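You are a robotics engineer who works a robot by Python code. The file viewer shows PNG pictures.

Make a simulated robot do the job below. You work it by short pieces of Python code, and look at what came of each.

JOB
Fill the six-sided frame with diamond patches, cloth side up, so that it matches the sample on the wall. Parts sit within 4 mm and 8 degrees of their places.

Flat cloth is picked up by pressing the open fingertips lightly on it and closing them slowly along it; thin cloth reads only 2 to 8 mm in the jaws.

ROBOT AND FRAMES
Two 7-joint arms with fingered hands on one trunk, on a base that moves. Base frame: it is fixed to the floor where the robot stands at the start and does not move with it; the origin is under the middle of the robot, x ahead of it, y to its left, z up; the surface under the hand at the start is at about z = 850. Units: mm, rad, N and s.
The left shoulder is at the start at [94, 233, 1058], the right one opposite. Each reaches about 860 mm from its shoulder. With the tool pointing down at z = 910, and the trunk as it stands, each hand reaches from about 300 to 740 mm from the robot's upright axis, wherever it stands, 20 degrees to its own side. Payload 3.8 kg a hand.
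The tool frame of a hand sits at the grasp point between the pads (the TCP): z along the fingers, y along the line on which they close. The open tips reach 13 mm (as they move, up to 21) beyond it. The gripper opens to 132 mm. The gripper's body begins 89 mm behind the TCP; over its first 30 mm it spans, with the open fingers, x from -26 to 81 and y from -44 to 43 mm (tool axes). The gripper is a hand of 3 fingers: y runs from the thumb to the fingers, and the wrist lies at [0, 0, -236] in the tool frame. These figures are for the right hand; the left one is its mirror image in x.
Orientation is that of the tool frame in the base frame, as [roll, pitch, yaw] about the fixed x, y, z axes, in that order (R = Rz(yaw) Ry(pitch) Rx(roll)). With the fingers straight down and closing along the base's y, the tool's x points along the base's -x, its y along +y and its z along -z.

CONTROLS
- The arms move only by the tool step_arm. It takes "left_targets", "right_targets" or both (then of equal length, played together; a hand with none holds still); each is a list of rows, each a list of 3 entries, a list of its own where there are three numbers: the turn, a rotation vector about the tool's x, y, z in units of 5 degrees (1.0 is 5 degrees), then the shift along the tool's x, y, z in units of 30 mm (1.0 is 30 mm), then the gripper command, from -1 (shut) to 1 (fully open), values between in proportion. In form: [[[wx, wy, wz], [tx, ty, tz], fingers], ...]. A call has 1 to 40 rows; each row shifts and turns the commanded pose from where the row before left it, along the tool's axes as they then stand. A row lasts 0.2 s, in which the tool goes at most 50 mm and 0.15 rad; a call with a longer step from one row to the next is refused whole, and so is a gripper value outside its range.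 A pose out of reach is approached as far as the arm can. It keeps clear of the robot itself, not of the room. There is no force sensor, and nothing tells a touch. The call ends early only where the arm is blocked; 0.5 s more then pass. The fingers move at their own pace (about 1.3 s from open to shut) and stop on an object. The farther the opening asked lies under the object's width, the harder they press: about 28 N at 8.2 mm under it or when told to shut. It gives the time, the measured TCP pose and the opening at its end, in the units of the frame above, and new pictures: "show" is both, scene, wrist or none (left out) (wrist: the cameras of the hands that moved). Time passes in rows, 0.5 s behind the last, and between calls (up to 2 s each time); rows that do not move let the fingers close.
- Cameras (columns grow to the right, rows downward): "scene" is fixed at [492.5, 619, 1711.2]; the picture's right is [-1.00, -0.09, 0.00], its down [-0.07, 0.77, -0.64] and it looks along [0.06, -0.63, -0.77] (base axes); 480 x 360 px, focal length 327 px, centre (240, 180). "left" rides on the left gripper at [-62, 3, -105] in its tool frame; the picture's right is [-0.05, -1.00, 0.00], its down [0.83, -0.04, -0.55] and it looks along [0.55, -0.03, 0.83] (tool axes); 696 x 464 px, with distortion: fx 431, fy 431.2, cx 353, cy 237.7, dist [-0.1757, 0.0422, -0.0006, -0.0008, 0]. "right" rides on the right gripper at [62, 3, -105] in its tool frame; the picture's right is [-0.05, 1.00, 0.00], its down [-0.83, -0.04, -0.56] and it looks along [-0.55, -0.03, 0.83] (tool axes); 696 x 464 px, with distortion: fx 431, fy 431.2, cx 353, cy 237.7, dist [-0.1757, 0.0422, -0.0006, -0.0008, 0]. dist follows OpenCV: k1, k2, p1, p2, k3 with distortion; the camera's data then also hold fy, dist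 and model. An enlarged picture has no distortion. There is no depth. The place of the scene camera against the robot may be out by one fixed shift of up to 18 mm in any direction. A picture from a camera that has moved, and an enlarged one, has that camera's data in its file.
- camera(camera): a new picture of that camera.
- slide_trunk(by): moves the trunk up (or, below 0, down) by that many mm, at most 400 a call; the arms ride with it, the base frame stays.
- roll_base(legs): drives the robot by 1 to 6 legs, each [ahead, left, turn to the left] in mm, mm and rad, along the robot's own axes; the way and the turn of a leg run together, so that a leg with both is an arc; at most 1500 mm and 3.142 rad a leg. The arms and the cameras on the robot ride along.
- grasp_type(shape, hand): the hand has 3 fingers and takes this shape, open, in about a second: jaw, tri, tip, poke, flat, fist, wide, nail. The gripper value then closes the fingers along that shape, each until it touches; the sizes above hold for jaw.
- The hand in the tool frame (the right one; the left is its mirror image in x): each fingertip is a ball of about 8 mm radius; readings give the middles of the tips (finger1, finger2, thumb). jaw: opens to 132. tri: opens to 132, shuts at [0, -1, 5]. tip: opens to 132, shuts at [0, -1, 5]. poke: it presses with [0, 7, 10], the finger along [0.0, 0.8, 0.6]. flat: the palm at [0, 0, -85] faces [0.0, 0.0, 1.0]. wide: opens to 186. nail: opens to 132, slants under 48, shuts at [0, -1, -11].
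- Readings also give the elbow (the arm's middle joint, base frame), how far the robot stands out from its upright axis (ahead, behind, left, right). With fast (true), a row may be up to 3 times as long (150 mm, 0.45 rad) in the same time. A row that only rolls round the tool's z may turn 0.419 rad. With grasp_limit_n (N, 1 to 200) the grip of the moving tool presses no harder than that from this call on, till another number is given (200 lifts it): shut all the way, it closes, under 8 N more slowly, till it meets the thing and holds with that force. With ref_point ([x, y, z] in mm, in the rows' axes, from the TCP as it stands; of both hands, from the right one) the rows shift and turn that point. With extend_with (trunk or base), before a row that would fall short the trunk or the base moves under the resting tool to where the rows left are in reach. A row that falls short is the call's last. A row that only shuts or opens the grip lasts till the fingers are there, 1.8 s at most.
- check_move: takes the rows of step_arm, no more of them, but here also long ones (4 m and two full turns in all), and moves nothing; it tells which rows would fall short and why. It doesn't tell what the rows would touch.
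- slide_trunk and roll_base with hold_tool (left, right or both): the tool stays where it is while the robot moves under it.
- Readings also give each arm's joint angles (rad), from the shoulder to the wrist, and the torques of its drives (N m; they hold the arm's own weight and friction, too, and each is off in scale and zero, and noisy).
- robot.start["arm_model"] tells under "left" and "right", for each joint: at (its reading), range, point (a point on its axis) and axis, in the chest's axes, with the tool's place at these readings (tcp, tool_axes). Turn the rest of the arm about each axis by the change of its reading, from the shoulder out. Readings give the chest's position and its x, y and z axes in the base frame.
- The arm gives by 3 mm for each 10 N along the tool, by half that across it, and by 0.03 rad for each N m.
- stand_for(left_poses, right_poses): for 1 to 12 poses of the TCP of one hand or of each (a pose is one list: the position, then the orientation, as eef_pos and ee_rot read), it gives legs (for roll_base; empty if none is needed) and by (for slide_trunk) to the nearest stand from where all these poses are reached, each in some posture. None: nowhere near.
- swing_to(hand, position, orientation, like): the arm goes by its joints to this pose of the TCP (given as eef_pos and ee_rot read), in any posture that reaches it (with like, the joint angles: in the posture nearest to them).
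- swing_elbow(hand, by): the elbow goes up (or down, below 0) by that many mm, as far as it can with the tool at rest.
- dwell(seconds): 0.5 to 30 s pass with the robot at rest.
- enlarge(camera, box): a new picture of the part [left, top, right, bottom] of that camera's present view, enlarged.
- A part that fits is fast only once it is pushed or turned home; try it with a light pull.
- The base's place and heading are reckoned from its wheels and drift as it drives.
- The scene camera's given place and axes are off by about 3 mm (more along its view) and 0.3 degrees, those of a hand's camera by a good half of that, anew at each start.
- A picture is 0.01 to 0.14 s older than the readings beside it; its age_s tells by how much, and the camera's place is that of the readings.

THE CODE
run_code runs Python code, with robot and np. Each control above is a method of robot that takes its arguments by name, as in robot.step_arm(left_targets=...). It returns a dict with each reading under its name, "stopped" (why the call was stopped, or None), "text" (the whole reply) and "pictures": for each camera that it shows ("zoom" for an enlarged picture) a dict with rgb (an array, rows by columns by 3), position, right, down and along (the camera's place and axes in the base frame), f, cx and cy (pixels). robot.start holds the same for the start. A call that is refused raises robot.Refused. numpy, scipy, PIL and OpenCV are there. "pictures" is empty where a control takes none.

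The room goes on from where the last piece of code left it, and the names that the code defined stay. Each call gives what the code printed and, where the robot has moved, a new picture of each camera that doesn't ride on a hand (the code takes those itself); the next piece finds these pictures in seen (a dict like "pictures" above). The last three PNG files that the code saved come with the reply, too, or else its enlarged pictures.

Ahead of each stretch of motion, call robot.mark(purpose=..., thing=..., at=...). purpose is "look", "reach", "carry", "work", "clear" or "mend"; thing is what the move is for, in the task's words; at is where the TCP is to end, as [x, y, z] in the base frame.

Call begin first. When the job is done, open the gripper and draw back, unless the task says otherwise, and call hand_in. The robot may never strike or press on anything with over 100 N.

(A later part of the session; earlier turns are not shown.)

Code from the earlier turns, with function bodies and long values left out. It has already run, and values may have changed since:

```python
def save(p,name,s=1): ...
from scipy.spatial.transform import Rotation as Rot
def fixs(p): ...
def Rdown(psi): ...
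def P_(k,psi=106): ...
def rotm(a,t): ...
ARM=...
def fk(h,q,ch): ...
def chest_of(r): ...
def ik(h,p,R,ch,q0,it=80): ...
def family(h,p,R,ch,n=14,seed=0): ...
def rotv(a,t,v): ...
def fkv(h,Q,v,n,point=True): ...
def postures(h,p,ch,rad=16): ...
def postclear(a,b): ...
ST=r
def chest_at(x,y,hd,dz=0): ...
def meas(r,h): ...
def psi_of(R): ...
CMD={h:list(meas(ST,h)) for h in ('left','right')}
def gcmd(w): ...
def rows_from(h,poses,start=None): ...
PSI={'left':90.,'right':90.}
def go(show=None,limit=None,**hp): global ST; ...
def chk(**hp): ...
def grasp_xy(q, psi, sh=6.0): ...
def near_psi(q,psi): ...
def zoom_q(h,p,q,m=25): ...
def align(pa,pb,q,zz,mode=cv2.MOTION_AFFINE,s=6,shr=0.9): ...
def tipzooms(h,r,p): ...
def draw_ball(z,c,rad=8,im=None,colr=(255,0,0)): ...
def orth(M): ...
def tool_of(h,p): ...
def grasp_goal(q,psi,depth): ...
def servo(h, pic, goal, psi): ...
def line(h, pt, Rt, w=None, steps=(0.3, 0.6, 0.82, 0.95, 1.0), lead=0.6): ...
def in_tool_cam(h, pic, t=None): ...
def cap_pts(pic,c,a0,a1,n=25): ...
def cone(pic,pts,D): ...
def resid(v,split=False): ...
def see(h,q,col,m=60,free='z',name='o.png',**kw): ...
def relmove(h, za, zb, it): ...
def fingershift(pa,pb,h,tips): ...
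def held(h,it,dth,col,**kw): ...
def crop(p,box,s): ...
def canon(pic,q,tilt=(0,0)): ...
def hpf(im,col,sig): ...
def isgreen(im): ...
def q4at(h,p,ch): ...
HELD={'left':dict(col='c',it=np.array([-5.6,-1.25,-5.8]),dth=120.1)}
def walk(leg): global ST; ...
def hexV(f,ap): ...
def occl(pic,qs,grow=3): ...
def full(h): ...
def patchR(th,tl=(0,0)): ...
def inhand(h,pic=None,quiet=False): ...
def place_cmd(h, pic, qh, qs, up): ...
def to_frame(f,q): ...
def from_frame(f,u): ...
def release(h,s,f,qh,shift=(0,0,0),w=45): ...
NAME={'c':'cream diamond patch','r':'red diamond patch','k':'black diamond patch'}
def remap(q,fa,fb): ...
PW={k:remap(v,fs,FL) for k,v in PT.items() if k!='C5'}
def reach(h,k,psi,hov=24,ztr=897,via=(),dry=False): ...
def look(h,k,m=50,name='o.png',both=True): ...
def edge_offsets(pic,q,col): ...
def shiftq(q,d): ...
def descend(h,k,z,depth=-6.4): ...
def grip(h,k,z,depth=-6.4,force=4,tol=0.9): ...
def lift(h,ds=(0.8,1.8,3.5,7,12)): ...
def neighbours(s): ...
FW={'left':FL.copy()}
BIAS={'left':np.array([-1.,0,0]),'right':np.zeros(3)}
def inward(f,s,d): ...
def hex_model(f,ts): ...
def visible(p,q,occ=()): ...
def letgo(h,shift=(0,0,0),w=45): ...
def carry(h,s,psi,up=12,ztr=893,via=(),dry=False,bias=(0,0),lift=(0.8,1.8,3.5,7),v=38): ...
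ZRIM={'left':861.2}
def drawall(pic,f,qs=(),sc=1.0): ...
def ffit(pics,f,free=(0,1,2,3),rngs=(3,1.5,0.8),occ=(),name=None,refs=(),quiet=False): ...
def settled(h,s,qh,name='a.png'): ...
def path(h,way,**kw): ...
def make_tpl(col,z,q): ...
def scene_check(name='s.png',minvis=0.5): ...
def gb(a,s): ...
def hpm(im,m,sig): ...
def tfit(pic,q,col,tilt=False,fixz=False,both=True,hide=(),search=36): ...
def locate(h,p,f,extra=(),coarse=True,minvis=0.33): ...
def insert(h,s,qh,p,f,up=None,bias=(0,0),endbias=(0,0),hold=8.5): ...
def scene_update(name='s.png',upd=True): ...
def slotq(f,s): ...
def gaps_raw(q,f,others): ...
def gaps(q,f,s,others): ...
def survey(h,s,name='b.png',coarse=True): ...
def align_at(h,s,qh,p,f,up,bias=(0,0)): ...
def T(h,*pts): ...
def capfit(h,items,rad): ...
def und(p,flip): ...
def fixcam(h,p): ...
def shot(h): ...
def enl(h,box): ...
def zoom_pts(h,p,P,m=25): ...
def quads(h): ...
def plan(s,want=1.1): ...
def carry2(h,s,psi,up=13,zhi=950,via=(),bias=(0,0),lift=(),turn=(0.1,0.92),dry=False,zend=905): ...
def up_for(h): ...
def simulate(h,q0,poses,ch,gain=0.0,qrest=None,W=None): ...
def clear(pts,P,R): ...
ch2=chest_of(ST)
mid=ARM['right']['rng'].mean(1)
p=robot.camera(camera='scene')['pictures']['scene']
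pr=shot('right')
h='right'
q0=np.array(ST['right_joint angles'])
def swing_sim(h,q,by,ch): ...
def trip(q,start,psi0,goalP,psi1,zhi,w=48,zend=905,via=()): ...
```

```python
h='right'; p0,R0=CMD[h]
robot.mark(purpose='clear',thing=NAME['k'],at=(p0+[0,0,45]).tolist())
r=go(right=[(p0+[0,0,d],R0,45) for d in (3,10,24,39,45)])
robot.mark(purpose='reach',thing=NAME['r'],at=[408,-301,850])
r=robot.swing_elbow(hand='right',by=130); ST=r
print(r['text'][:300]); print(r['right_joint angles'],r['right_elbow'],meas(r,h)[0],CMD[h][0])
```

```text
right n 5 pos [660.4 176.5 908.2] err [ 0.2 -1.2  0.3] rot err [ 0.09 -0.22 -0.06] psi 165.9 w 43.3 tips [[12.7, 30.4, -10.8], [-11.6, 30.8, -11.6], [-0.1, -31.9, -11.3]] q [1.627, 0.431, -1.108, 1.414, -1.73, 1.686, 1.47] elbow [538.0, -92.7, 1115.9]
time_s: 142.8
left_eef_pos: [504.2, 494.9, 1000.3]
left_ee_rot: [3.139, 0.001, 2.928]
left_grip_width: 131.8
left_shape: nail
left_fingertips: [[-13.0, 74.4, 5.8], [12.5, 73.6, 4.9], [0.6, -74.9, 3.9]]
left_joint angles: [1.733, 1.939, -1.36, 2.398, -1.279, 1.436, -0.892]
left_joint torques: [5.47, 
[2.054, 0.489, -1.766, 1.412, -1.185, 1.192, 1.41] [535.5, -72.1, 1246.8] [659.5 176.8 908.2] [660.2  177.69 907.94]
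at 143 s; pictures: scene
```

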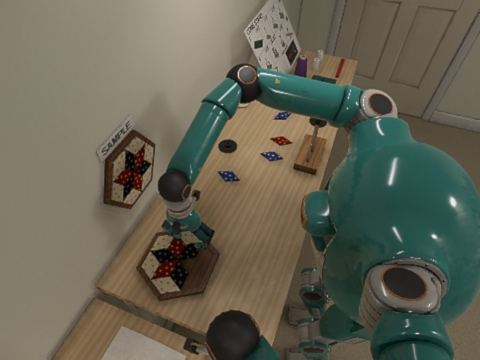

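```python
z=fixs(robot.enlarge(camera='scene',box=[255,100,345,180])['pictures']['zoom']); save(z,'s.png',1.5)
try:
    q,cc,_=tfit(z,PW['R3'],'r',fixz=True,both=True,search=18); print(q,np.degrees(q[2]),cc)
except Exception as e: print(e)
q0=np.array(ST['right_joint angles'])
pp=reach('right','R3',228,ztr=925,via=[[560,-120,930]],dry=True)
out=simulate('right',q0,[(CMD[h][0],CMD[h][1],45)]+pp,ch2,0.005,mid)
for x in out: print(x[2].round(0),x[0].round(2),x[1][3].round(0),clear(x[1],x[2],x[3]))
```

```text
[ 410.57 -297.61   -0.2   856.     48.9 ] -11.31512248002796 0.96
19 rows: every row is in reach
right fingertips at the last pose, as now bent (base frame): [[392.0, -329.0, 891.0], [374.0, -313.0, 891.0], [424.0, -274.0, 891.0]]
[659. 174. 918.] [ 2.07  0.51 -1.76  1.44 -1.18  1.2   1.42] [ 533.  -78. 1251.] (132, 266, 478, 435)
[653. 155. 924.] [ 2.08  0.58 -1.76  1.51 -1.19  1.2   1.43] [ 530.  -98. 1259.] (130, 259, 459, 417)
[642. 125. 926.] [ 2.08  0.67 -1.77  1.63 -1.22  1.18  1.43] [ 523. -128. 1265.] (125, 247, 430, 390)
[630.  87. 927.] [ 2.07  0.79 -1.78  1.75 -1.26  1.17  1.35] [ 512. -165. 1270.] (118, 232, 394, 359)
[617.  49. 927.] [ 2.06  0.91 -1.79  1.86 -1.29  1.16  1.25] [ 496. -202. 1272.] (110, 217, 359, 331)
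[604.  11. 928.] [ 2.04  1.04 -1.79  1.95 -1.33  1.17  1.13] [ 476. -236. 1273.] (101, 203, 325, 306)
[591. -27. 928.] [ 2.02  1.16 -1.8   2.03 -1.36  1.18  1.  ] [ 452. -269. 1271.] (93, 187, 292, 283)
[578. -66. 929.] [ 1.99  1.29 -1.79  2.09 -1.39  1.19  0.85] [ 424. -299. 1268.] (85, 171, 260, 264)
[ 565. -104.  930.] [ 1.96  1.41 -1.79  2.14 -1.41  1.21  0.68] [ 392. -325. 1265.] (80, 156, 231, 245)
[ 544. -138.  929.] [ 1.93  1.55 -1.78  2.2  -1.43  1.22  0.52] [ 355. -348. 1262.] (77, 139, 198, 214)
[ 518. -168.  929.] [ 1.89  1.68 -1.77  2.27 -1.46  1.23  0.36] [ 313. -365. 1259.] (79, 121, 164, 180)
[ 491. -198.  928.] [ 1.84  1.82 -1.75  2.32 -1.48  1.24  0.18] [ 269. -376. 1257.] (84, 105, 132, 147)
[ 464. -228.  927.] [ 1.79  1.96 -1.74  2.35 -1.49  1.23 -0.02] [ 224. -380. 1257.] (93, 93, 103, 119)
[ 438. -258.  926.] [ 1.73  2.1  -1.72  2.37 -1.49  1.22 -0.24] [ 181. -377. 1260.] (103, 85, 81, 96)
[ 416. -283.  923.] [ 1.67  2.2  -1.72  2.36 -1.48  1.19 -0.42] [ 150. -370. 1265.] (111, 81, 69, 84)
[ 404. -297.  907.] [ 1.6   2.22 -1.74  2.35 -1.51  1.12 -0.48] [ 141. -366. 1270.] (113, 75, 66, 81)
[ 403. -297.  890.] [ 1.54  2.19 -1.75  2.34 -1.55  1.05 -0.46] [ 151. -368. 1271.] (111, 68, 66, 81)
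[ 403. -297.  882.] [ 1.49  2.17 -1.74  2.34 -1.56  1.01 -0.44] [ 158. -369. 1272.] (110, 65, 66, 81)
[ 403. -297.  880.] [ 1.45  2.17 -1.71  2.34 -1.56  1.   -0.44] [ 160. -369. 1274.] (109, 64, 66, 81)
at 143 s; pictures: scene, s.png
```

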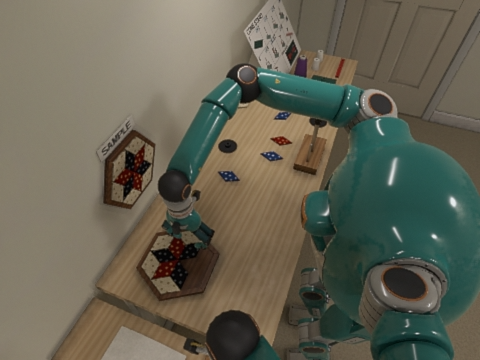

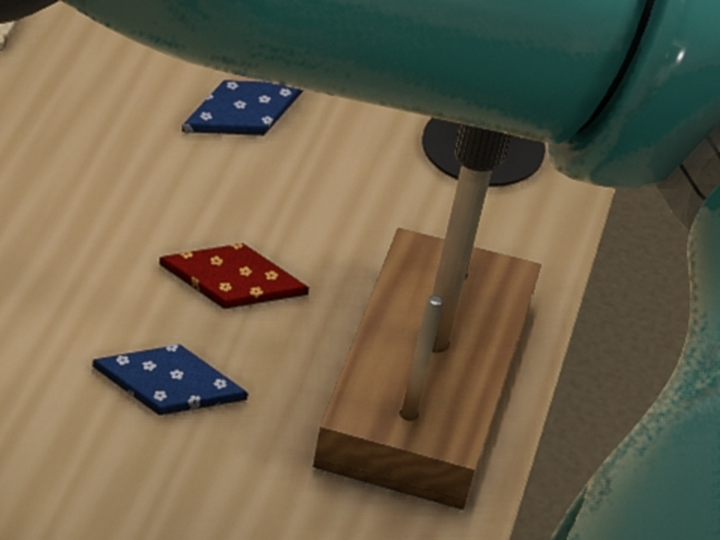

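```python
from PIL import Image
print(robot.start['pictures'].keys())
a=robot.start['pictures']['scene']['rgb']; b=robot.camera(camera='scene')['pictures']['scene']['rgb']
box=(210,70,370,190)
A=Image.fromarray(a).crop(box).resize((800,600),Image.BICUBIC); B=Image.fromarray(b).crop(box).resize((800,600),Image.BICUBIC)
C=Image.new('RGB',(1600,600)); C.paste(A,(0,0)); C.paste(B,(800,0)); C.save('s.png')
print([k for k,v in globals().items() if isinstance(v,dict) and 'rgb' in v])
```

```text
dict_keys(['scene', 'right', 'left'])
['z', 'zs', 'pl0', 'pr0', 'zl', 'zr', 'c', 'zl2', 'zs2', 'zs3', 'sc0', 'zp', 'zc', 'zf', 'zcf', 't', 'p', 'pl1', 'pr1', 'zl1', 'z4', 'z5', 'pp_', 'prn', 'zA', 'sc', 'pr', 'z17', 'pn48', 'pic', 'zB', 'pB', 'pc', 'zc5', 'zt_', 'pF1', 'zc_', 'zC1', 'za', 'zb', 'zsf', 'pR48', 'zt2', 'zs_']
at 143 s; pictures: s.png
```

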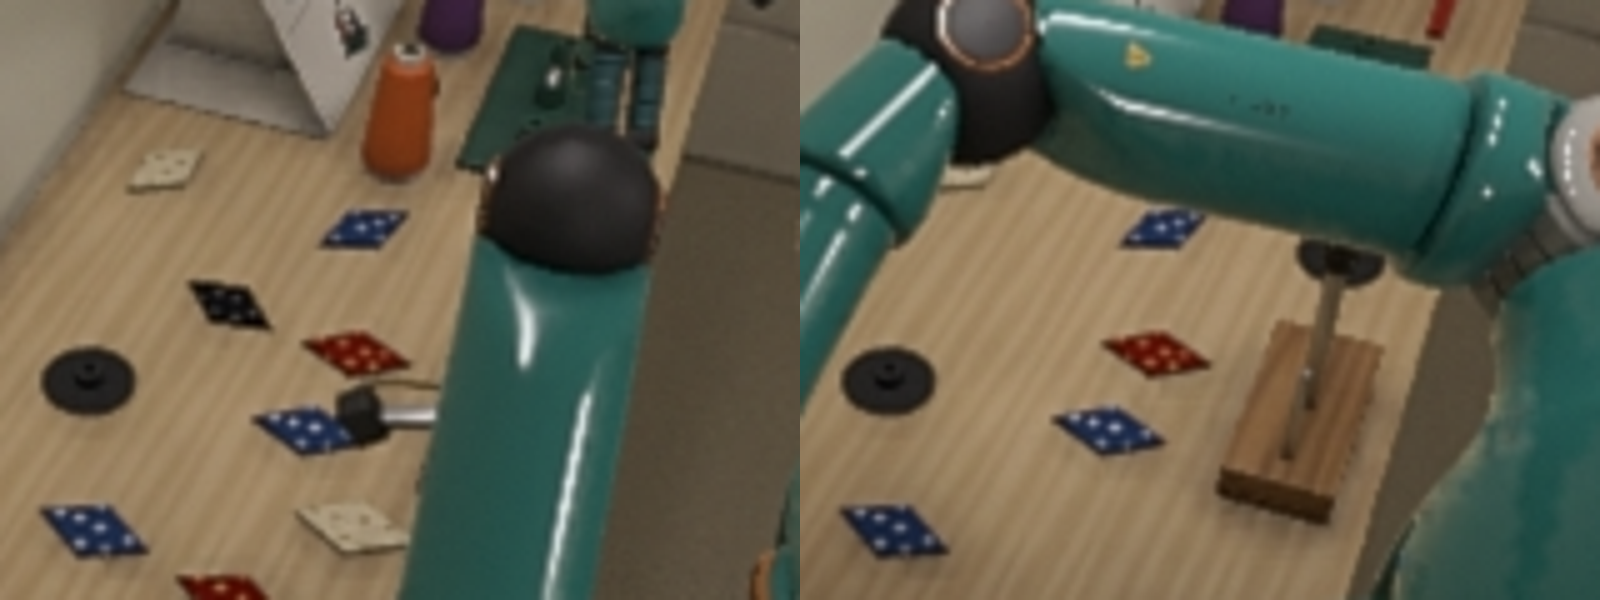

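```python
def pr_(p,X):
    d=np.array(X,float)-p['position']; zc_=d@p['along']; return np.array([p['cx']+p['f']*(d@p['right'])/zc_,p['cy']+p['f']*(d@p['down'])/zc_]),zc_
ims=[]
for k,v in list(globals().items()):
    if isinstance(v,dict) and 'rgb' in v and 'position' in v:
        try:
            u,zz=pr_(v,[295,-400,850]); Hh,Ww=v['rgb'].shape[:2]
            if zz>0 and 0<u[0]<Ww and 0<u[1]<Hh:
                s=v['f']/zz*200; print(k,np.round(v['position']),u.round(),v['rgb'].shape)
                ims.append((k,Image.fromarray(v['rgb']).crop((int(u[0]-s),int(u[1]-s*.8),int(u[0]+s),int(u[1]+s*1.2))).resize((400,400),Image.BICUBIC)))
        except Exception as e: print(k,e)
from PIL import ImageDraw
C=Image.new('RGB',(1600,400*((len(ims)+3)//4)))
for i,(k,im) in enumerate(ims):
    ImageDraw.Draw(im).text((5,5),k,fill='white'); C.paste(im,(400*(i%4),400*(i//4)))
C.save('s.png')
```

```text
z [ 485.  614. 1711.] [288. 113.] (360, 480, 3)
pr0 [ 226. -232. 1200.] [141.  70.] (464, 696, 3)
c [ -62.    3. -105.] [518. 145.] (464, 696, 3)
sc0 [ 492.  619. 1711.] [313. 125.] (360, 480, 3)
p [ 492.  619. 1711.] [313. 125.] (360, 480, 3)
pr1 [ 228. -232. 1299.] [183.  46.] (464, 696, 3)
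prn [ 227. -231. 1301.] [182.  45.] (464, 696, 3)
sc [ 485.  614. 1711.] [311. 125.] (360, 480, 3)
zt_ [ 492.  619. 1711.] [49. 12.] (360, 480, 3)
zt2 [ 492.  619. 1711.] [49. 12.] (360, 480, 3)
zs_ [ 492.  619. 1711.] [210. 138.] (360, 480, 3)
at 143 s; pictures: s.png
```

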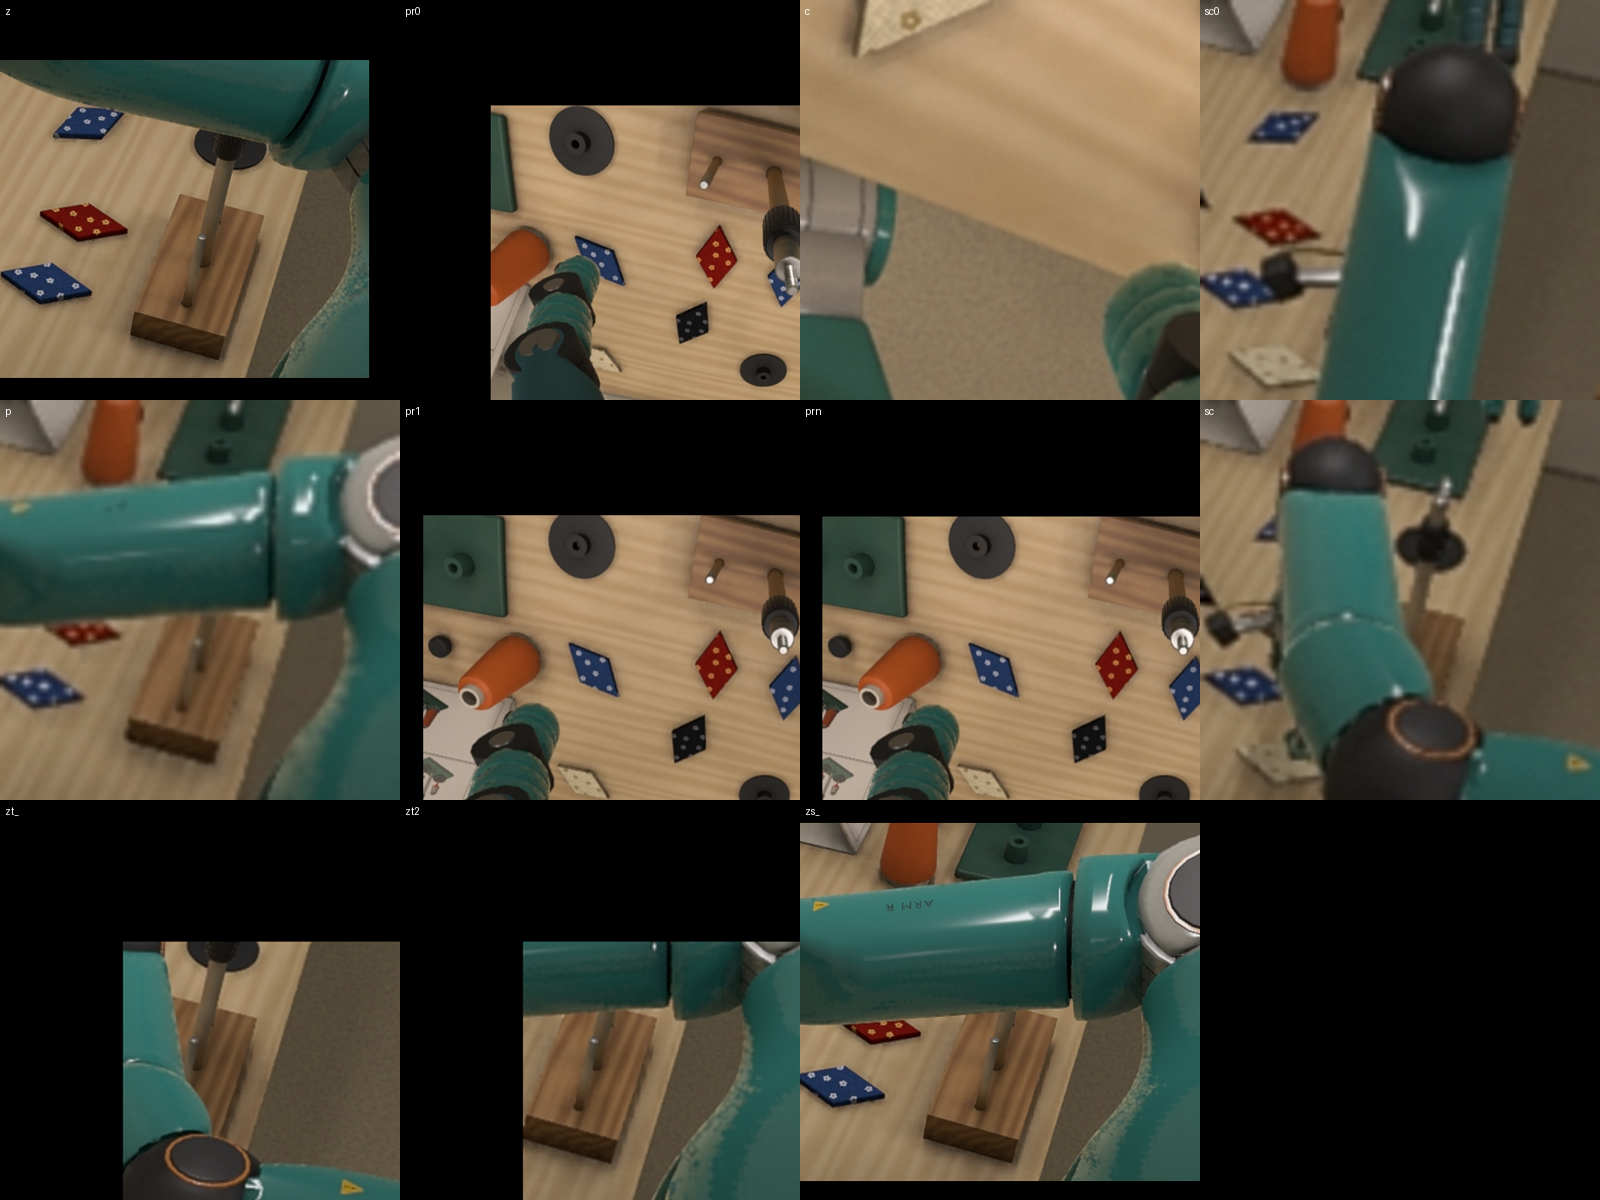

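```python
r=reach('right','R3',228,ztr=925,via=[[560,-120,930]])
q,z,it=look('right','R3',both=True)
save(shot('right'),'a.png',1.2)
```

```text
19 rows: every row is in reach
right fingertips at the last pose, as now bent (base frame): [[392.0, -329.0, 891.0], [374.0, -313.0, 891.0], [424.0, -274.0, 891.0]]
right n 19 pos [ 403.3 -298.5  881.5] err [-0.1 -1.1  1.5] rot err [-0.01 -0.07 -0.08] psi 228.1 w 48.5 tips [[12.4, 32.1, -11.0], [-12.6, 32.0, -10.6], [-0.1, -33.4, -11.1]] q [1.895, 2.203, -2.087, 2.321, -1.625, 1.133, -0.447] elbow [142.4, -373.8, 1241.7]
R3 [ 405.87 -298.59  856.1 ] -11.8 0.99 in tool [ 2.68 -2.59 24.61] psi-th 59.84
at 147 s; pictures: scene, o.png, a.png
```

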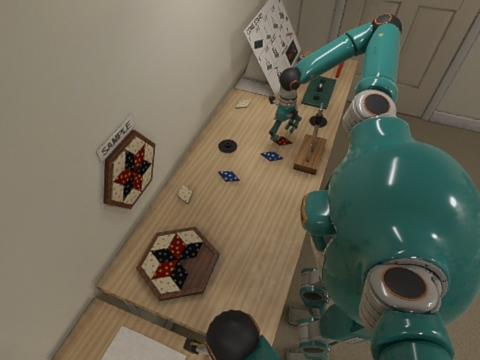

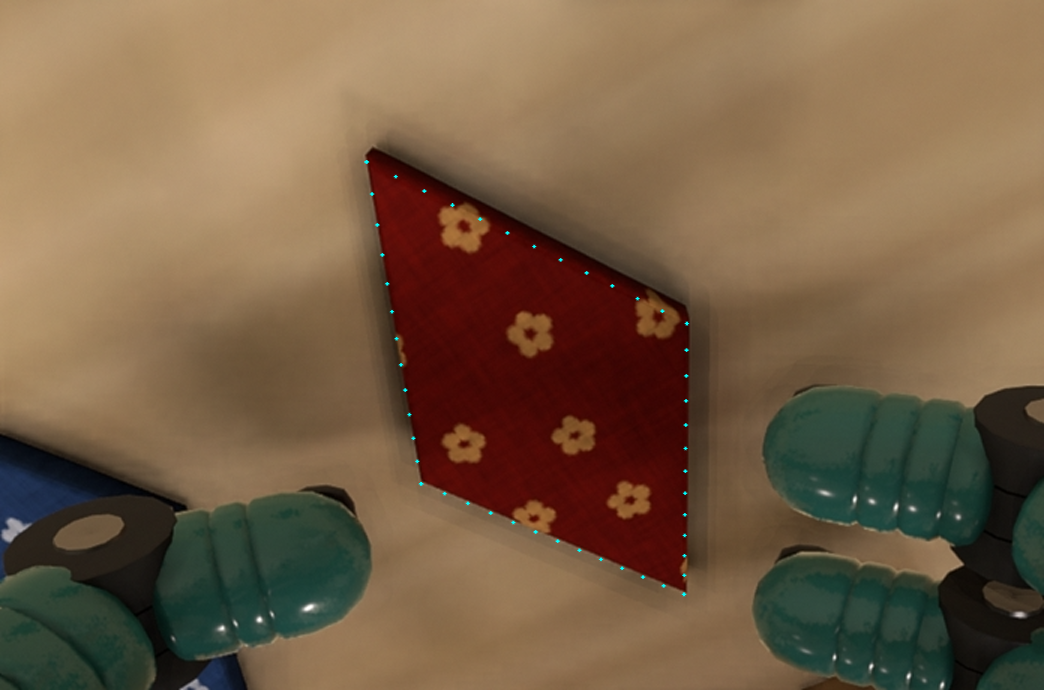

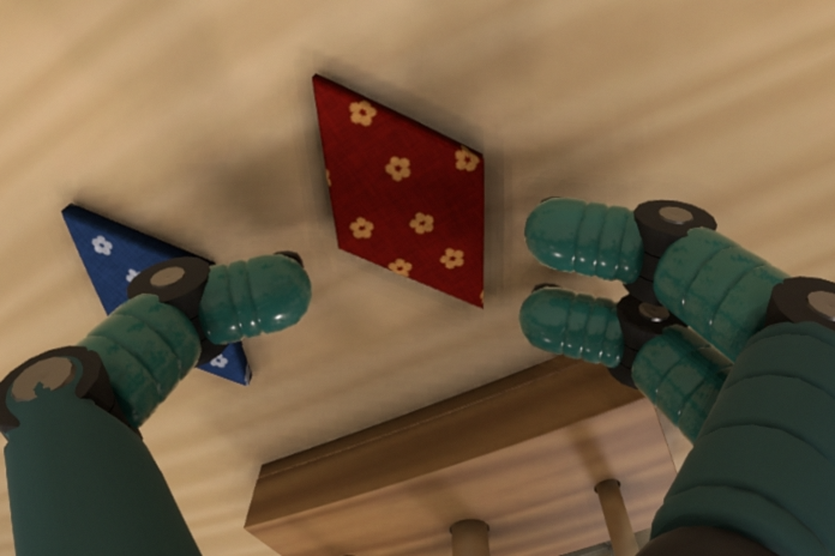

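```python
r=descend('right','R3',z,depth=-6.5)
q,z,it=look('right','R3',both=False)
```

```text
right n 4 pos [ 400.3 -294.7  849.1] err [-1.8 -0.9  0.2] rot err [ 0.03  0.03 -0.06] psi 228.3 w 48.5 tips [[12.4, 32.1, -11.0], [-12.6, 32.0, -10.6], [-0.1, -33.4, -11.1]] q [1.836, 2.128, -2.161, 2.316, -1.712, 1.009, -0.379] elbow [164.9, -377.9, 1245.0]
R3 [ 407.72 -299.3   858.21] -11.8 0.99 in tool [ 8.08 -0.   -8.45] psi-th 60.14
at 148 s; pictures: scene, o.png
```

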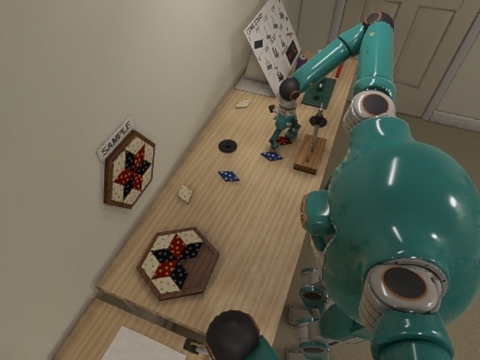

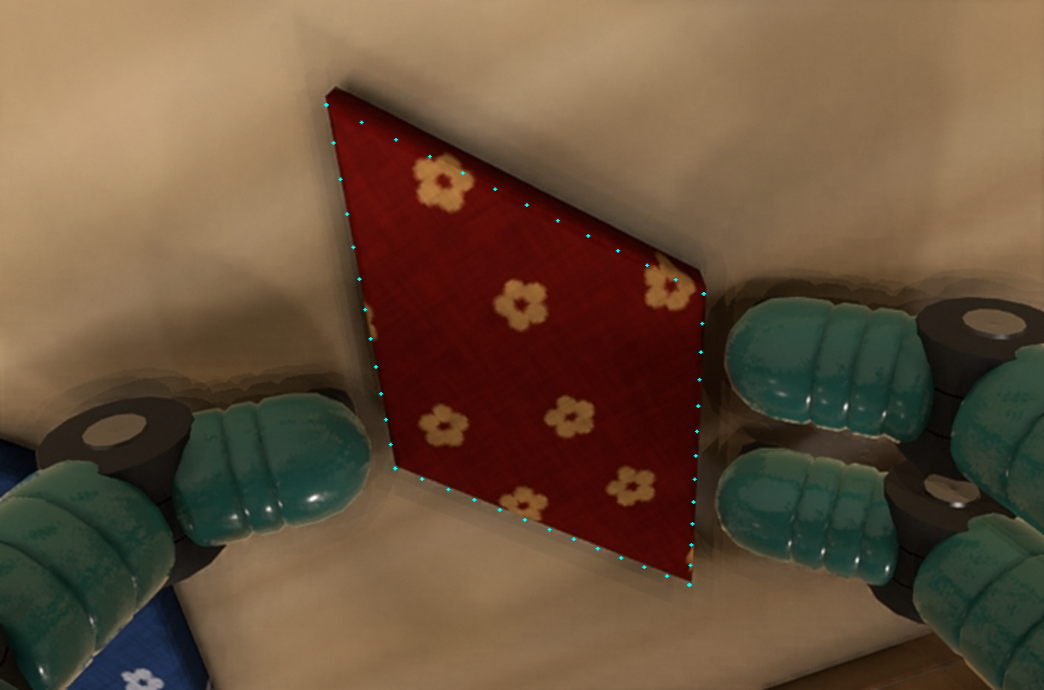

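```python
r=grip('right','R3',z,depth=-6.6,force=7.5)
if 33<r['right_grip_width']<38.5:
    r=lift('right',(0.6,1.2,1.9,2.8,4.5,8,13))
print(HELD['right'])
```

```text
right n 2 pos [ 402.7 -296.7  852.3] err [-0.5 -0.9  1.6] rot err [-0.07  0.08  0.2 ] psi 228.1 w 35.2 tips [[12.5, 24.9, -10.4], [-11.5, 24.7, -11.2], [-0.6, -27.0, -12.1]] q [1.838, 2.131, -2.152, 2.311, -1.702, 1.019, -0.391] elbow [161.2, -380.1, 1246.0]
R3 [ 407.27 -298.6   857.15] -11.7 0.99 in tool [ 5.38 -0.96 -5.46] psi-th 60.12
right n 7 pos [ 403.6 -298.1  864.4] err [ 0.4 -2.3  0.7] rot err [-0.14 -0.01  0.2 ] psi 228.1 w 34.8 tips [[12.5, 24.9, -10.4], [-11.5, 24.7, -11.2], [-0.6, -27.0, -12.1]] q [1.883, 2.173, -2.131, 2.321, -1.67, 1.08, -0.421] elbow [150.5, -374.1, 1244.4]
in hand [ 5.32 -0.85 -5.16] 240.25 tilt [0.1 0.5] 0.99
{'col': 'r', 'it': array([ 5.32, -0.85, -5.16]), 'dth': np.float64(240.24952079512653), 'known': True, 'R': array([[ 0.87, -0.5 ,  0.01],
       [-0.5 , -0.87,  0.01],
       [-0.  , -0.01, -1.  ]]), 'cc': 0.99}
at 151 s; pictures: scene, a.png
```

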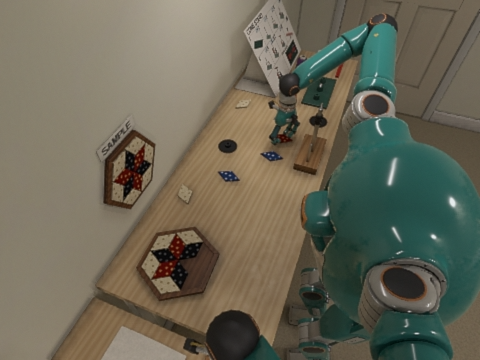

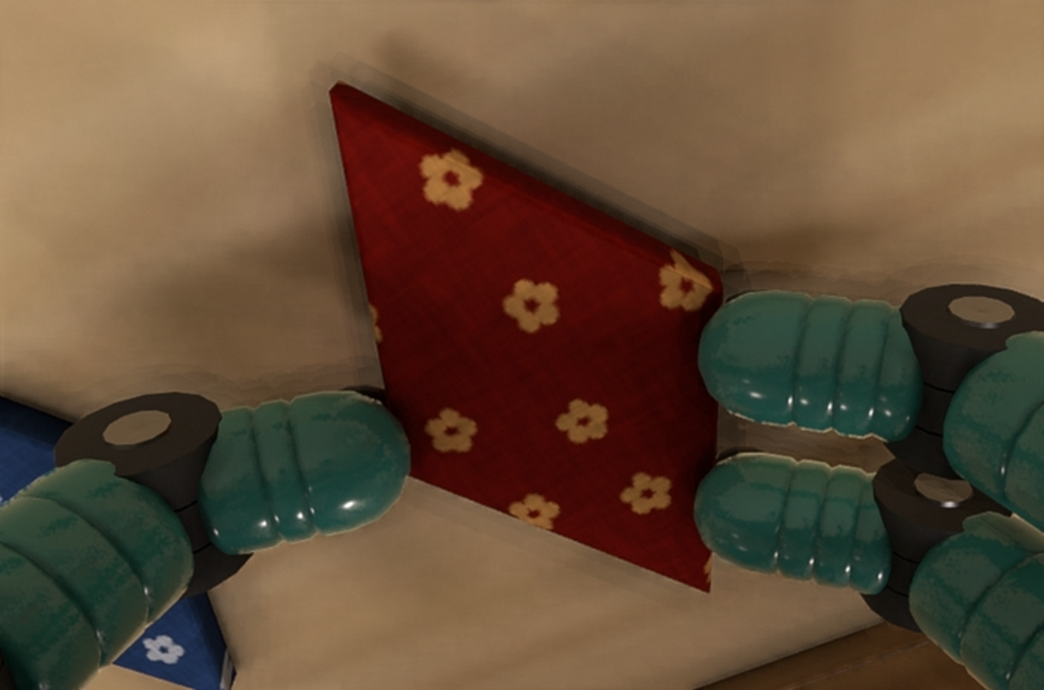

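```python
qh,p,z=inhand('right')
scene_update()
plan('k3',want=1.0)
q0=np.array(ST['right_joint angles'])
pp=carry2('right','k3',226,up=13,zhi=915,via=[[560,-120,920]],bias=-inward(FW['right'],'k3',1.0),dry=True,zend=905)
out=simulate('right',q0,[(CMD[h][0],CMD[h][1],0)]+pp,ch2,0.005,mid)
for x in out: print(x[2].round(0),x[0].round(2),x[1][3].round(0),clear(x[1],x[2],x[3]))
print(up_for('right'),BIAS)
```

```text
in hand [ 5.32 -0.87 -5.13] 240.25 tilt [0.1 0.5] 0.99
j1 0.96 off place [-0.02  0.4   0.15] change [0.01 0.08] 
j0 0.95 off place [-0.39  0.97  0.3 ] change [0.02 0.08] 
j5 0.95 off place [0.54 1.52 0.12] change [0.02 0.08] 
j4 0.95 off place [ 0.2  -0.03  0.24] change [0.04 0.03] 
k0 0.99 off place [1.07 1.08 0.23] change [0.01 0.08] 
k5 0.98 off place [ 0.78  0.22 -0.24] change [0.36 0.  ] 
k1 0.99 off place [0.15 0.22 0.15] change [0.02 0.08] 
k2 0.99 off place [ 0.88 -0.16  0.3 ] change [0.01 0.08] 
k4 0.98 off place [ 0.45  0.19 -0.09] change [0.27 0.15] 
target k3 shift [0.35 0.02] [(-134, 'free'), (-74, 'k4', [1.6, 1.6]), (46, 'k2', [1.7, 1.6]), (106, 'free')]
21 rows: every row is in reach
right fingertips at the last pose, as now bent (base frame): [[634.0, 204.0, 884.0], [617.0, 221.0, 884.0], [662.0, 251.0, 885.0]]
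[ 403. -296.  874.] [ 1.85  2.19 -2.06  2.33 -1.64  1.1  -0.43] [ 148. -375. 1246.] (108, 60, 65, 80)
[ 405. -294.  895.] [ 1.83  2.22 -1.97  2.34 -1.58  1.16 -0.45] [ 141. -372. 1249.] (111, 68, 65, 80)
[ 422. -275.  913.] [ 1.83  2.16 -1.88  2.36 -1.53  1.21 -0.37] [ 160. -375. 1253.] (107, 76, 71, 86)
[ 448. -246.  916.] [ 1.81  2.04 -1.81  2.36 -1.52  1.21 -0.24] [ 200. -380. 1256.] (98, 83, 88, 103)
[ 474. -217.  917.] [ 1.8   1.9  -1.76  2.35 -1.51  1.21 -0.12] [ 244. -379. 1256.] (88, 94, 113, 128)
[ 499. -188.  918.] [ 1.79  1.77 -1.7   2.31 -1.5   1.23 -0.01] [ 287. -374. 1253.] (79, 106, 142, 157)
[ 525. -159.  919.] [ 1.78  1.64 -1.66  2.26 -1.49  1.25  0.07] [ 328. -363. 1249.] (72, 120, 174, 189)
[ 550. -129.  919.] [ 1.78  1.51 -1.62  2.19 -1.48  1.27  0.15] [ 366. -347. 1243.] (67, 133, 207, 222)
[565. -93. 919.] [ 1.79  1.39 -1.58  2.15 -1.48  1.29  0.24] [ 400. -328. 1237.] (65, 143, 236, 251)
[575. -55. 917.] [ 1.79  1.27 -1.56  2.11 -1.49  1.31  0.33] [ 431. -305. 1231.] (67, 152, 263, 279)
[584. -17. 916.] [ 1.8   1.15 -1.54  2.06 -1.49  1.32  0.4 ] [ 459. -279. 1225.] (71, 162, 292, 307)
[593.  20. 914.] [ 1.81  1.03 -1.52  2.   -1.49  1.34  0.47] [ 484. -249. 1219.] (78, 172, 322, 338)
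[602.  58. 912.] [ 1.83  0.91 -1.51  1.92 -1.49  1.35  0.51] [ 504. -216. 1213.] (87, 185, 354, 370)
[611.  96. 911.] [ 1.84  0.79 -1.5   1.83 -1.49  1.37  0.54] [ 520. -181. 1208.] (97, 200, 388, 404)
[620. 134. 909.] [ 1.86  0.67 -1.5   1.72 -1.48  1.38  0.55] [ 532. -145. 1203.] (107, 216, 422, 437)
[629. 172. 908.] [ 1.88  0.55 -1.49  1.59 -1.47  1.39  0.55] [ 539. -107. 1198.] (117, 234, 456, 470)
[636. 203. 904.] [ 1.89  0.45 -1.49  1.47 -1.46  1.39  0.54] [ 542.  -74. 1193.] (124, 249, 485, 498)
[641. 224. 895.] [ 1.89  0.37 -1.5   1.38 -1.46  1.39  0.52] [ 542.  -51. 1186.] (128, 259, 505, 517)
[643. 231. 882.] [ 1.87  0.34 -1.51  1.34 -1.47  1.37  0.51] [ 542.  -42. 1178.] (128, 261, 512, 523)
[643. 232. 875.] [ 1.87  0.33 -1.52  1.33 -1.48  1.36  0.51] [ 542.  -41. 1174.] (128, 261, 512, 524)
[643. 232. 874.] [ 1.87  0.33 -1.52  1.33 -1.48  1.36  0.51] [ 542.  -41. 1174.] (128, 261, 512, 524)
3.532555175309135 {'left': array([-1.2, -0.7, -1. ]), 'right': array([0., 0., 0.])}
at 151 s; pictures: scene, s.png
```

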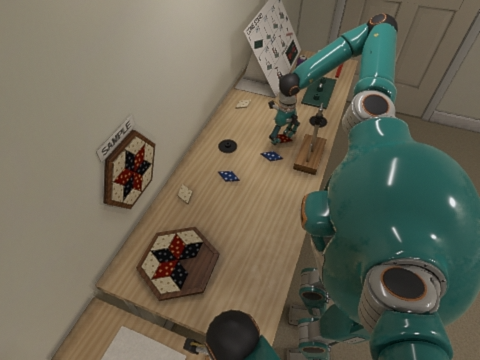

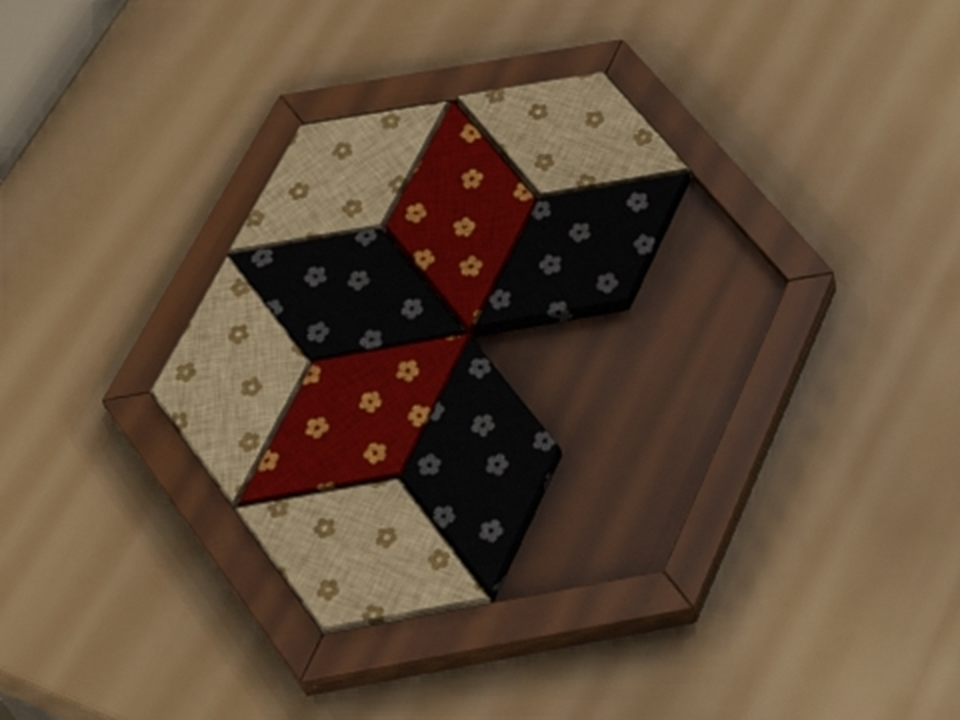

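```python
r=carry2('right','k3',226,up=13,zhi=915,via=[[560,-120,920]],bias=-inward(FW['right'],'k3',0.3),zend=905)
qh,p,f=survey('right','k3')
print(f, FW['right'], ZRIM)
```

```text
21 rows: every row is in reach
right fingertips at the last pose, as now bent (base frame): [[635.0, 205.0, 884.0], [617.0, 221.0, 884.0], [663.0, 251.0, 885.0]]
right n 21 pos [642.5 230.1 872.4] err [-1.1 -1.4 -1.3] rot err [-0.11 -0.34 -0.01] psi 226.1 w 34.8 tips [[12.5, 24.9, -10.4], [-11.5, 24.7, -11.2], [-0.6, -27.0, -12.1]] q [2.009, 0.318, -1.74, 1.332, -1.283, 1.189, 0.478] elbow [535.3, -23.1, 1213.8]
in hand [ 5.73 -0.85 -4.97] 240.23 tilt [0.5 0.5] 0.99
frame [691.53 217.79 860.95] 15.91 1:21/0.33 2:26/-0.37 3:19/0.18 6:13/0.07 7:32/-0.05 8:28/-0.05 9:26/-0.07 13:11/-0.28 14:14/0.01
  ref j1 xy at model height [0.11 0.32] deg -0.11 dz 0.17 0.76 0.89
  ref k1 xy at model height [-0.01 -0.04] deg -0.14 dz 0.19 1.0 0.98
  ref k2 xy at model height [-0.22  0.09] deg -0.19 dz 0.16 0.87 0.76
  ref k4 xy at model height [-0.46 -0.24] deg -0.16 dz -0.19 0.99 0.87
to place [  1.49  -0.21  -0.03 -13.39] gaps [(46, 'k2', [2.5, 2.5]), (106, 'free'), (-134, 'free'), (-74, 'k4', [2.2, 2.3])]
[691.25 217.73   0.28 860.95  88.1  101.1 ] [691.53 217.79   0.28 860.95  88.1  101.1 ] {'left': 860.8, 'right': 861.0}
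at 156 s; pictures: scene, b.png
```

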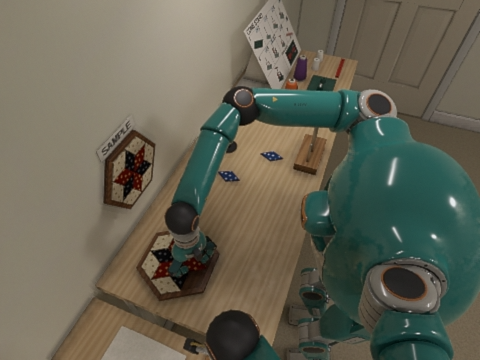

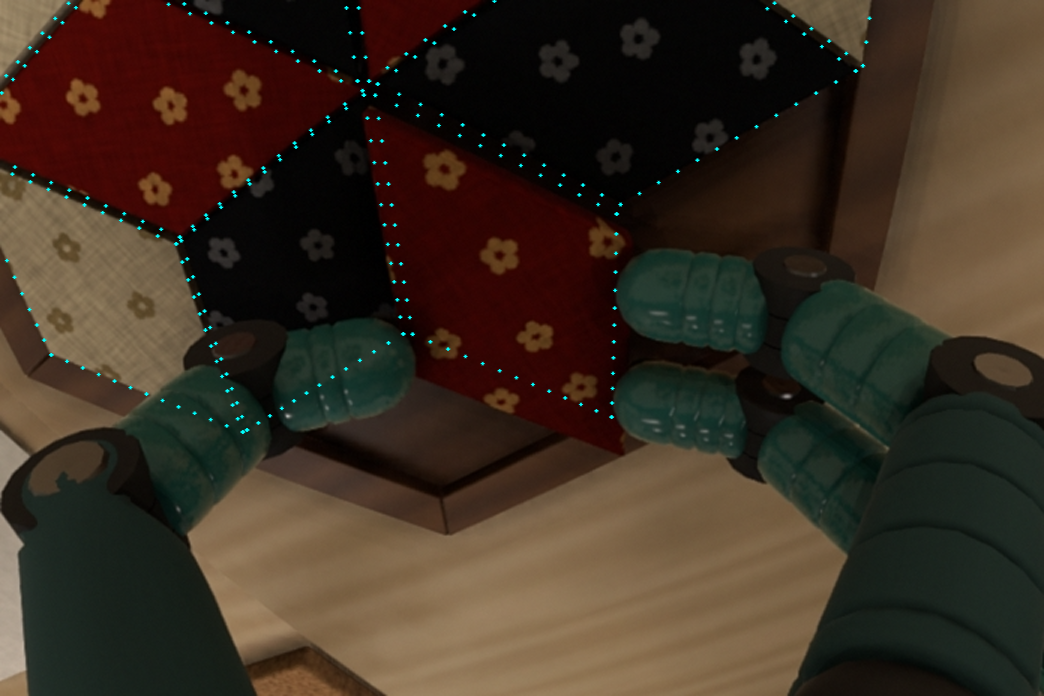

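```python
robot.mark(purpose='carry',thing=NAME['r'],at=[644,230,863])
r=insert('right','k3',qh,p,f,bias=inward(f,'k3',0.5),endbias=inward(f,'k3',0.9),hold=9)
qh,p,f=survey('right','k3',coarse=False)
```

```text
to go [  1.49  -0.21 -10.02] turn -0.03
right n 5 pos [644.2 231.9 862.3] err [-1.7  0.9 -1.4] rot err [-0.28 -0.19  0.13] psi 226.1 w 34.8 tips [[12.5, 24.9, -10.4], [-11.5, 24.7, -11.2], [-0.6, -27.0, -12.1]] q [1.99, 0.295, -1.744, 1.29, -1.278, 1.197, 0.454] elbow [538.3, -17.8, 1209.8]
in hand [ 5.74 -0.74 -4.99] 240.24 tilt [ 0.1 -0.1] 0.99
frame [691.34 215.75 861.08] 15.96 1:23/0.38 2:31/-0.42 3:18/0.21 6:5/0.04 7:32/-0.01 8:35/-0.05 9:26/-0.08 13:11/-0.35 14:14/0.00
  ref j1 xy at model height [0.06 0.33] deg -0.03 dz 0.49 0.9 0.78
  ref k1 xy at model height [0.01 0.01] deg -0.12 dz 0.18 1.0 0.94
  ref k2 xy at model height [-0.12  0.18] deg 0.07 dz 0.03 0.86 0.6
  ref k4 xy at model height [-0.42 -0.23] deg -0.14 dz -0.09 0.99 0.94
to place [-0.99 -1.12 -0.04 -3.76] gaps [(46, 'k2', [0.1, 0.1]), (106, 'free'), (-134, 'free'), (-74, 'k4', [2.4, 2.5])]
at 157 s; pictures: scene, b.png
```

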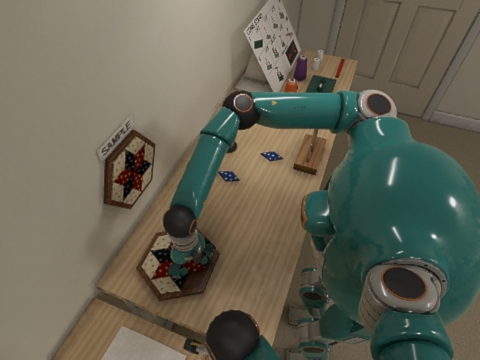

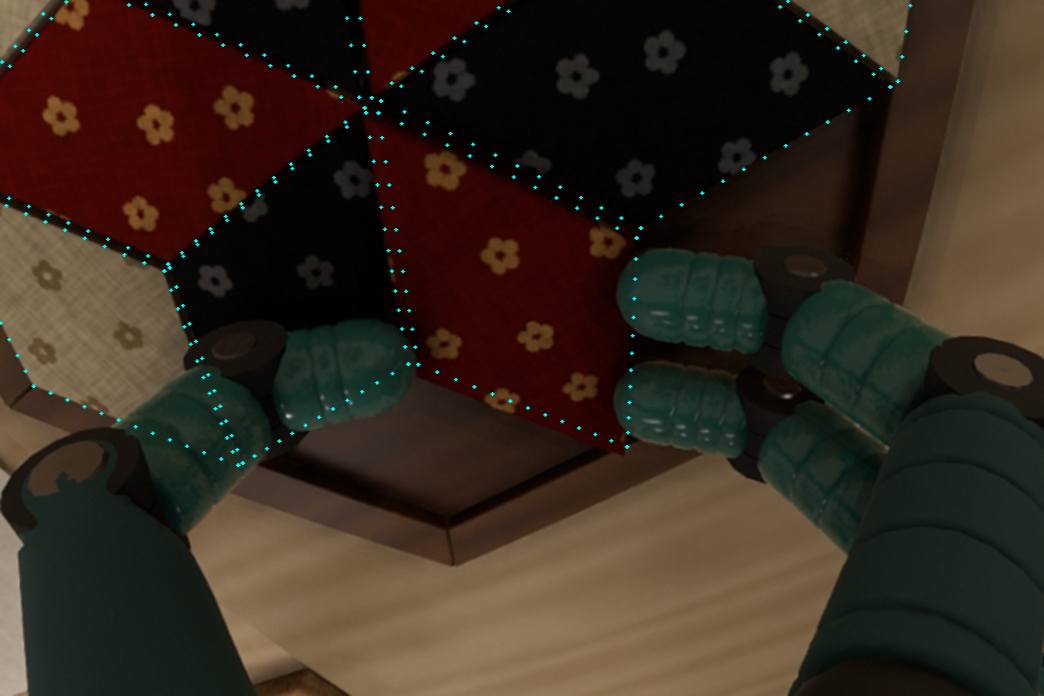

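```python
r=letgo('right',(-0.2,-1.1,0))
f,q=settled('right','k3',qh+[-0.2,-1.1,0,-3.7,0])
```

```text
right n 2 pos [645.6 229.3 863.4] err [-0.1 -0.6 -0.3] rot err [-0.28 -0.19  0.13] psi 226.1 w 46.6 tips [[11.4, 29.5, -10.3], [-12.7, 29.5, -11.1], [0.0, -32.5, -12.2]] q [1.99, 0.3, -1.744, 1.292, -1.278, 1.199, 0.454] elbow [536.2, -20.0, 1206.3]
frame [690.27 216.76 862.95] 16.0 1:23/0.38 2:32/-0.31 3:16/0.21 6:5/-0.15 7:35/-0.01 8:38/0.02 9:25/-0.05 13:11/-0.39 14:14/0.00
  ref j1 xy at model height [-0.02  0.2 ] deg -0.08 dz 0.23 0.73 0.73
  ref k1 xy at model height [ 0.43 -0.2 ] deg 0.53 dz -0.05 1.0 0.94
  ref k2 xy at model height [0.01 0.15] deg 0.1 dz 0.05 0.86 0.53
  ref k4 xy at model height [-0.48 -0.17] deg -0.17 dz -0.19 0.99 0.94
placed k3 off (x,y,deg,z) [ 1.24 -0.16  0.53 -0.26] tilt [-0.   0.1] 1.0 gaps [(47, 'k2', [0.6, 1.0]), (107, 'free'), (-133, 'free'), (-73, 'k4', [1.0, 1.5])]
at 158 s; pictures: scene, a.png
```

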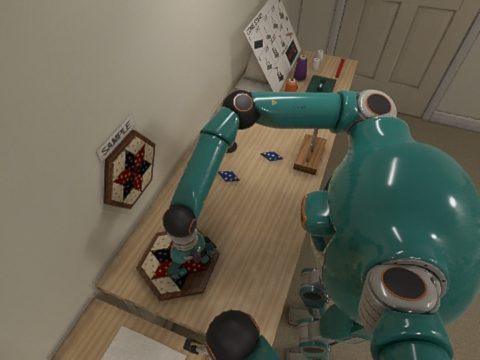

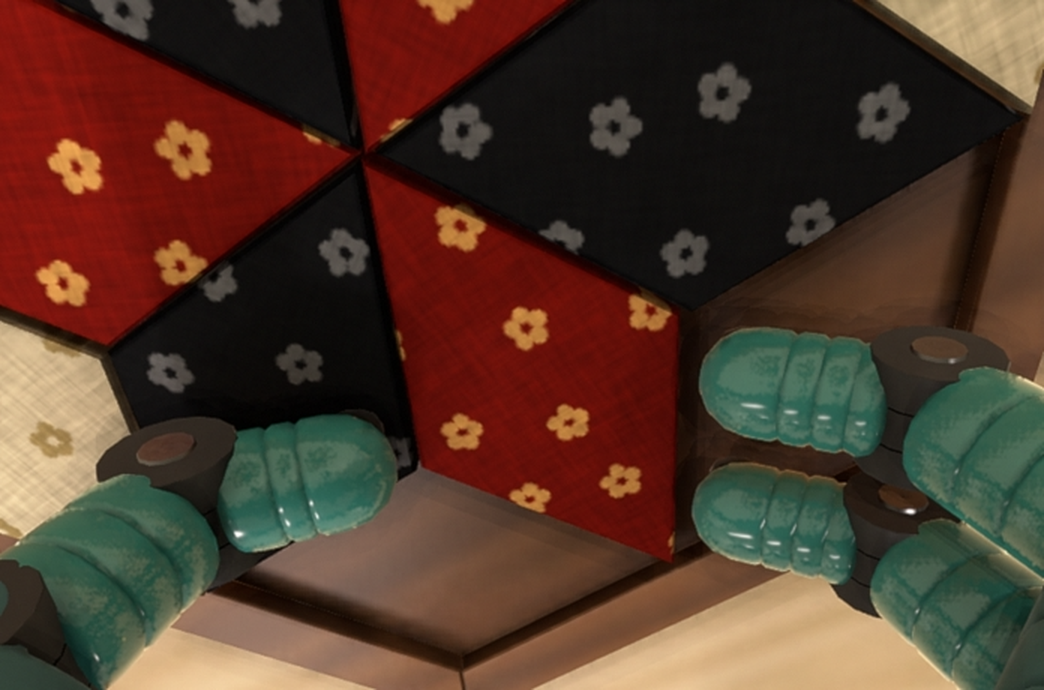

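```python
z=fixs(robot.enlarge(camera='scene',box=[215,0,335,130])['pictures']['zoom']); save(z,'s.png',2); print(z['rgb'].shape)
def onz(p,u,v,zz):
    d=p['along']+(u-p['cx'])/p['f']*p['right']+(v-p['cy'])/p['f']*p['down']; return p['position']+d*(zz-p['position'][2])/d[2]
print(pr_(z,[568,-510,856])[0]*2)
for nm in ('pr0','pr1'): save(globals()[nm],nm+'.png',1.3)
```

```text
(360, 480, 3)
[310.15 570.09]
at 158 s; pictures: s.png, pr0.png, pr1.png
```

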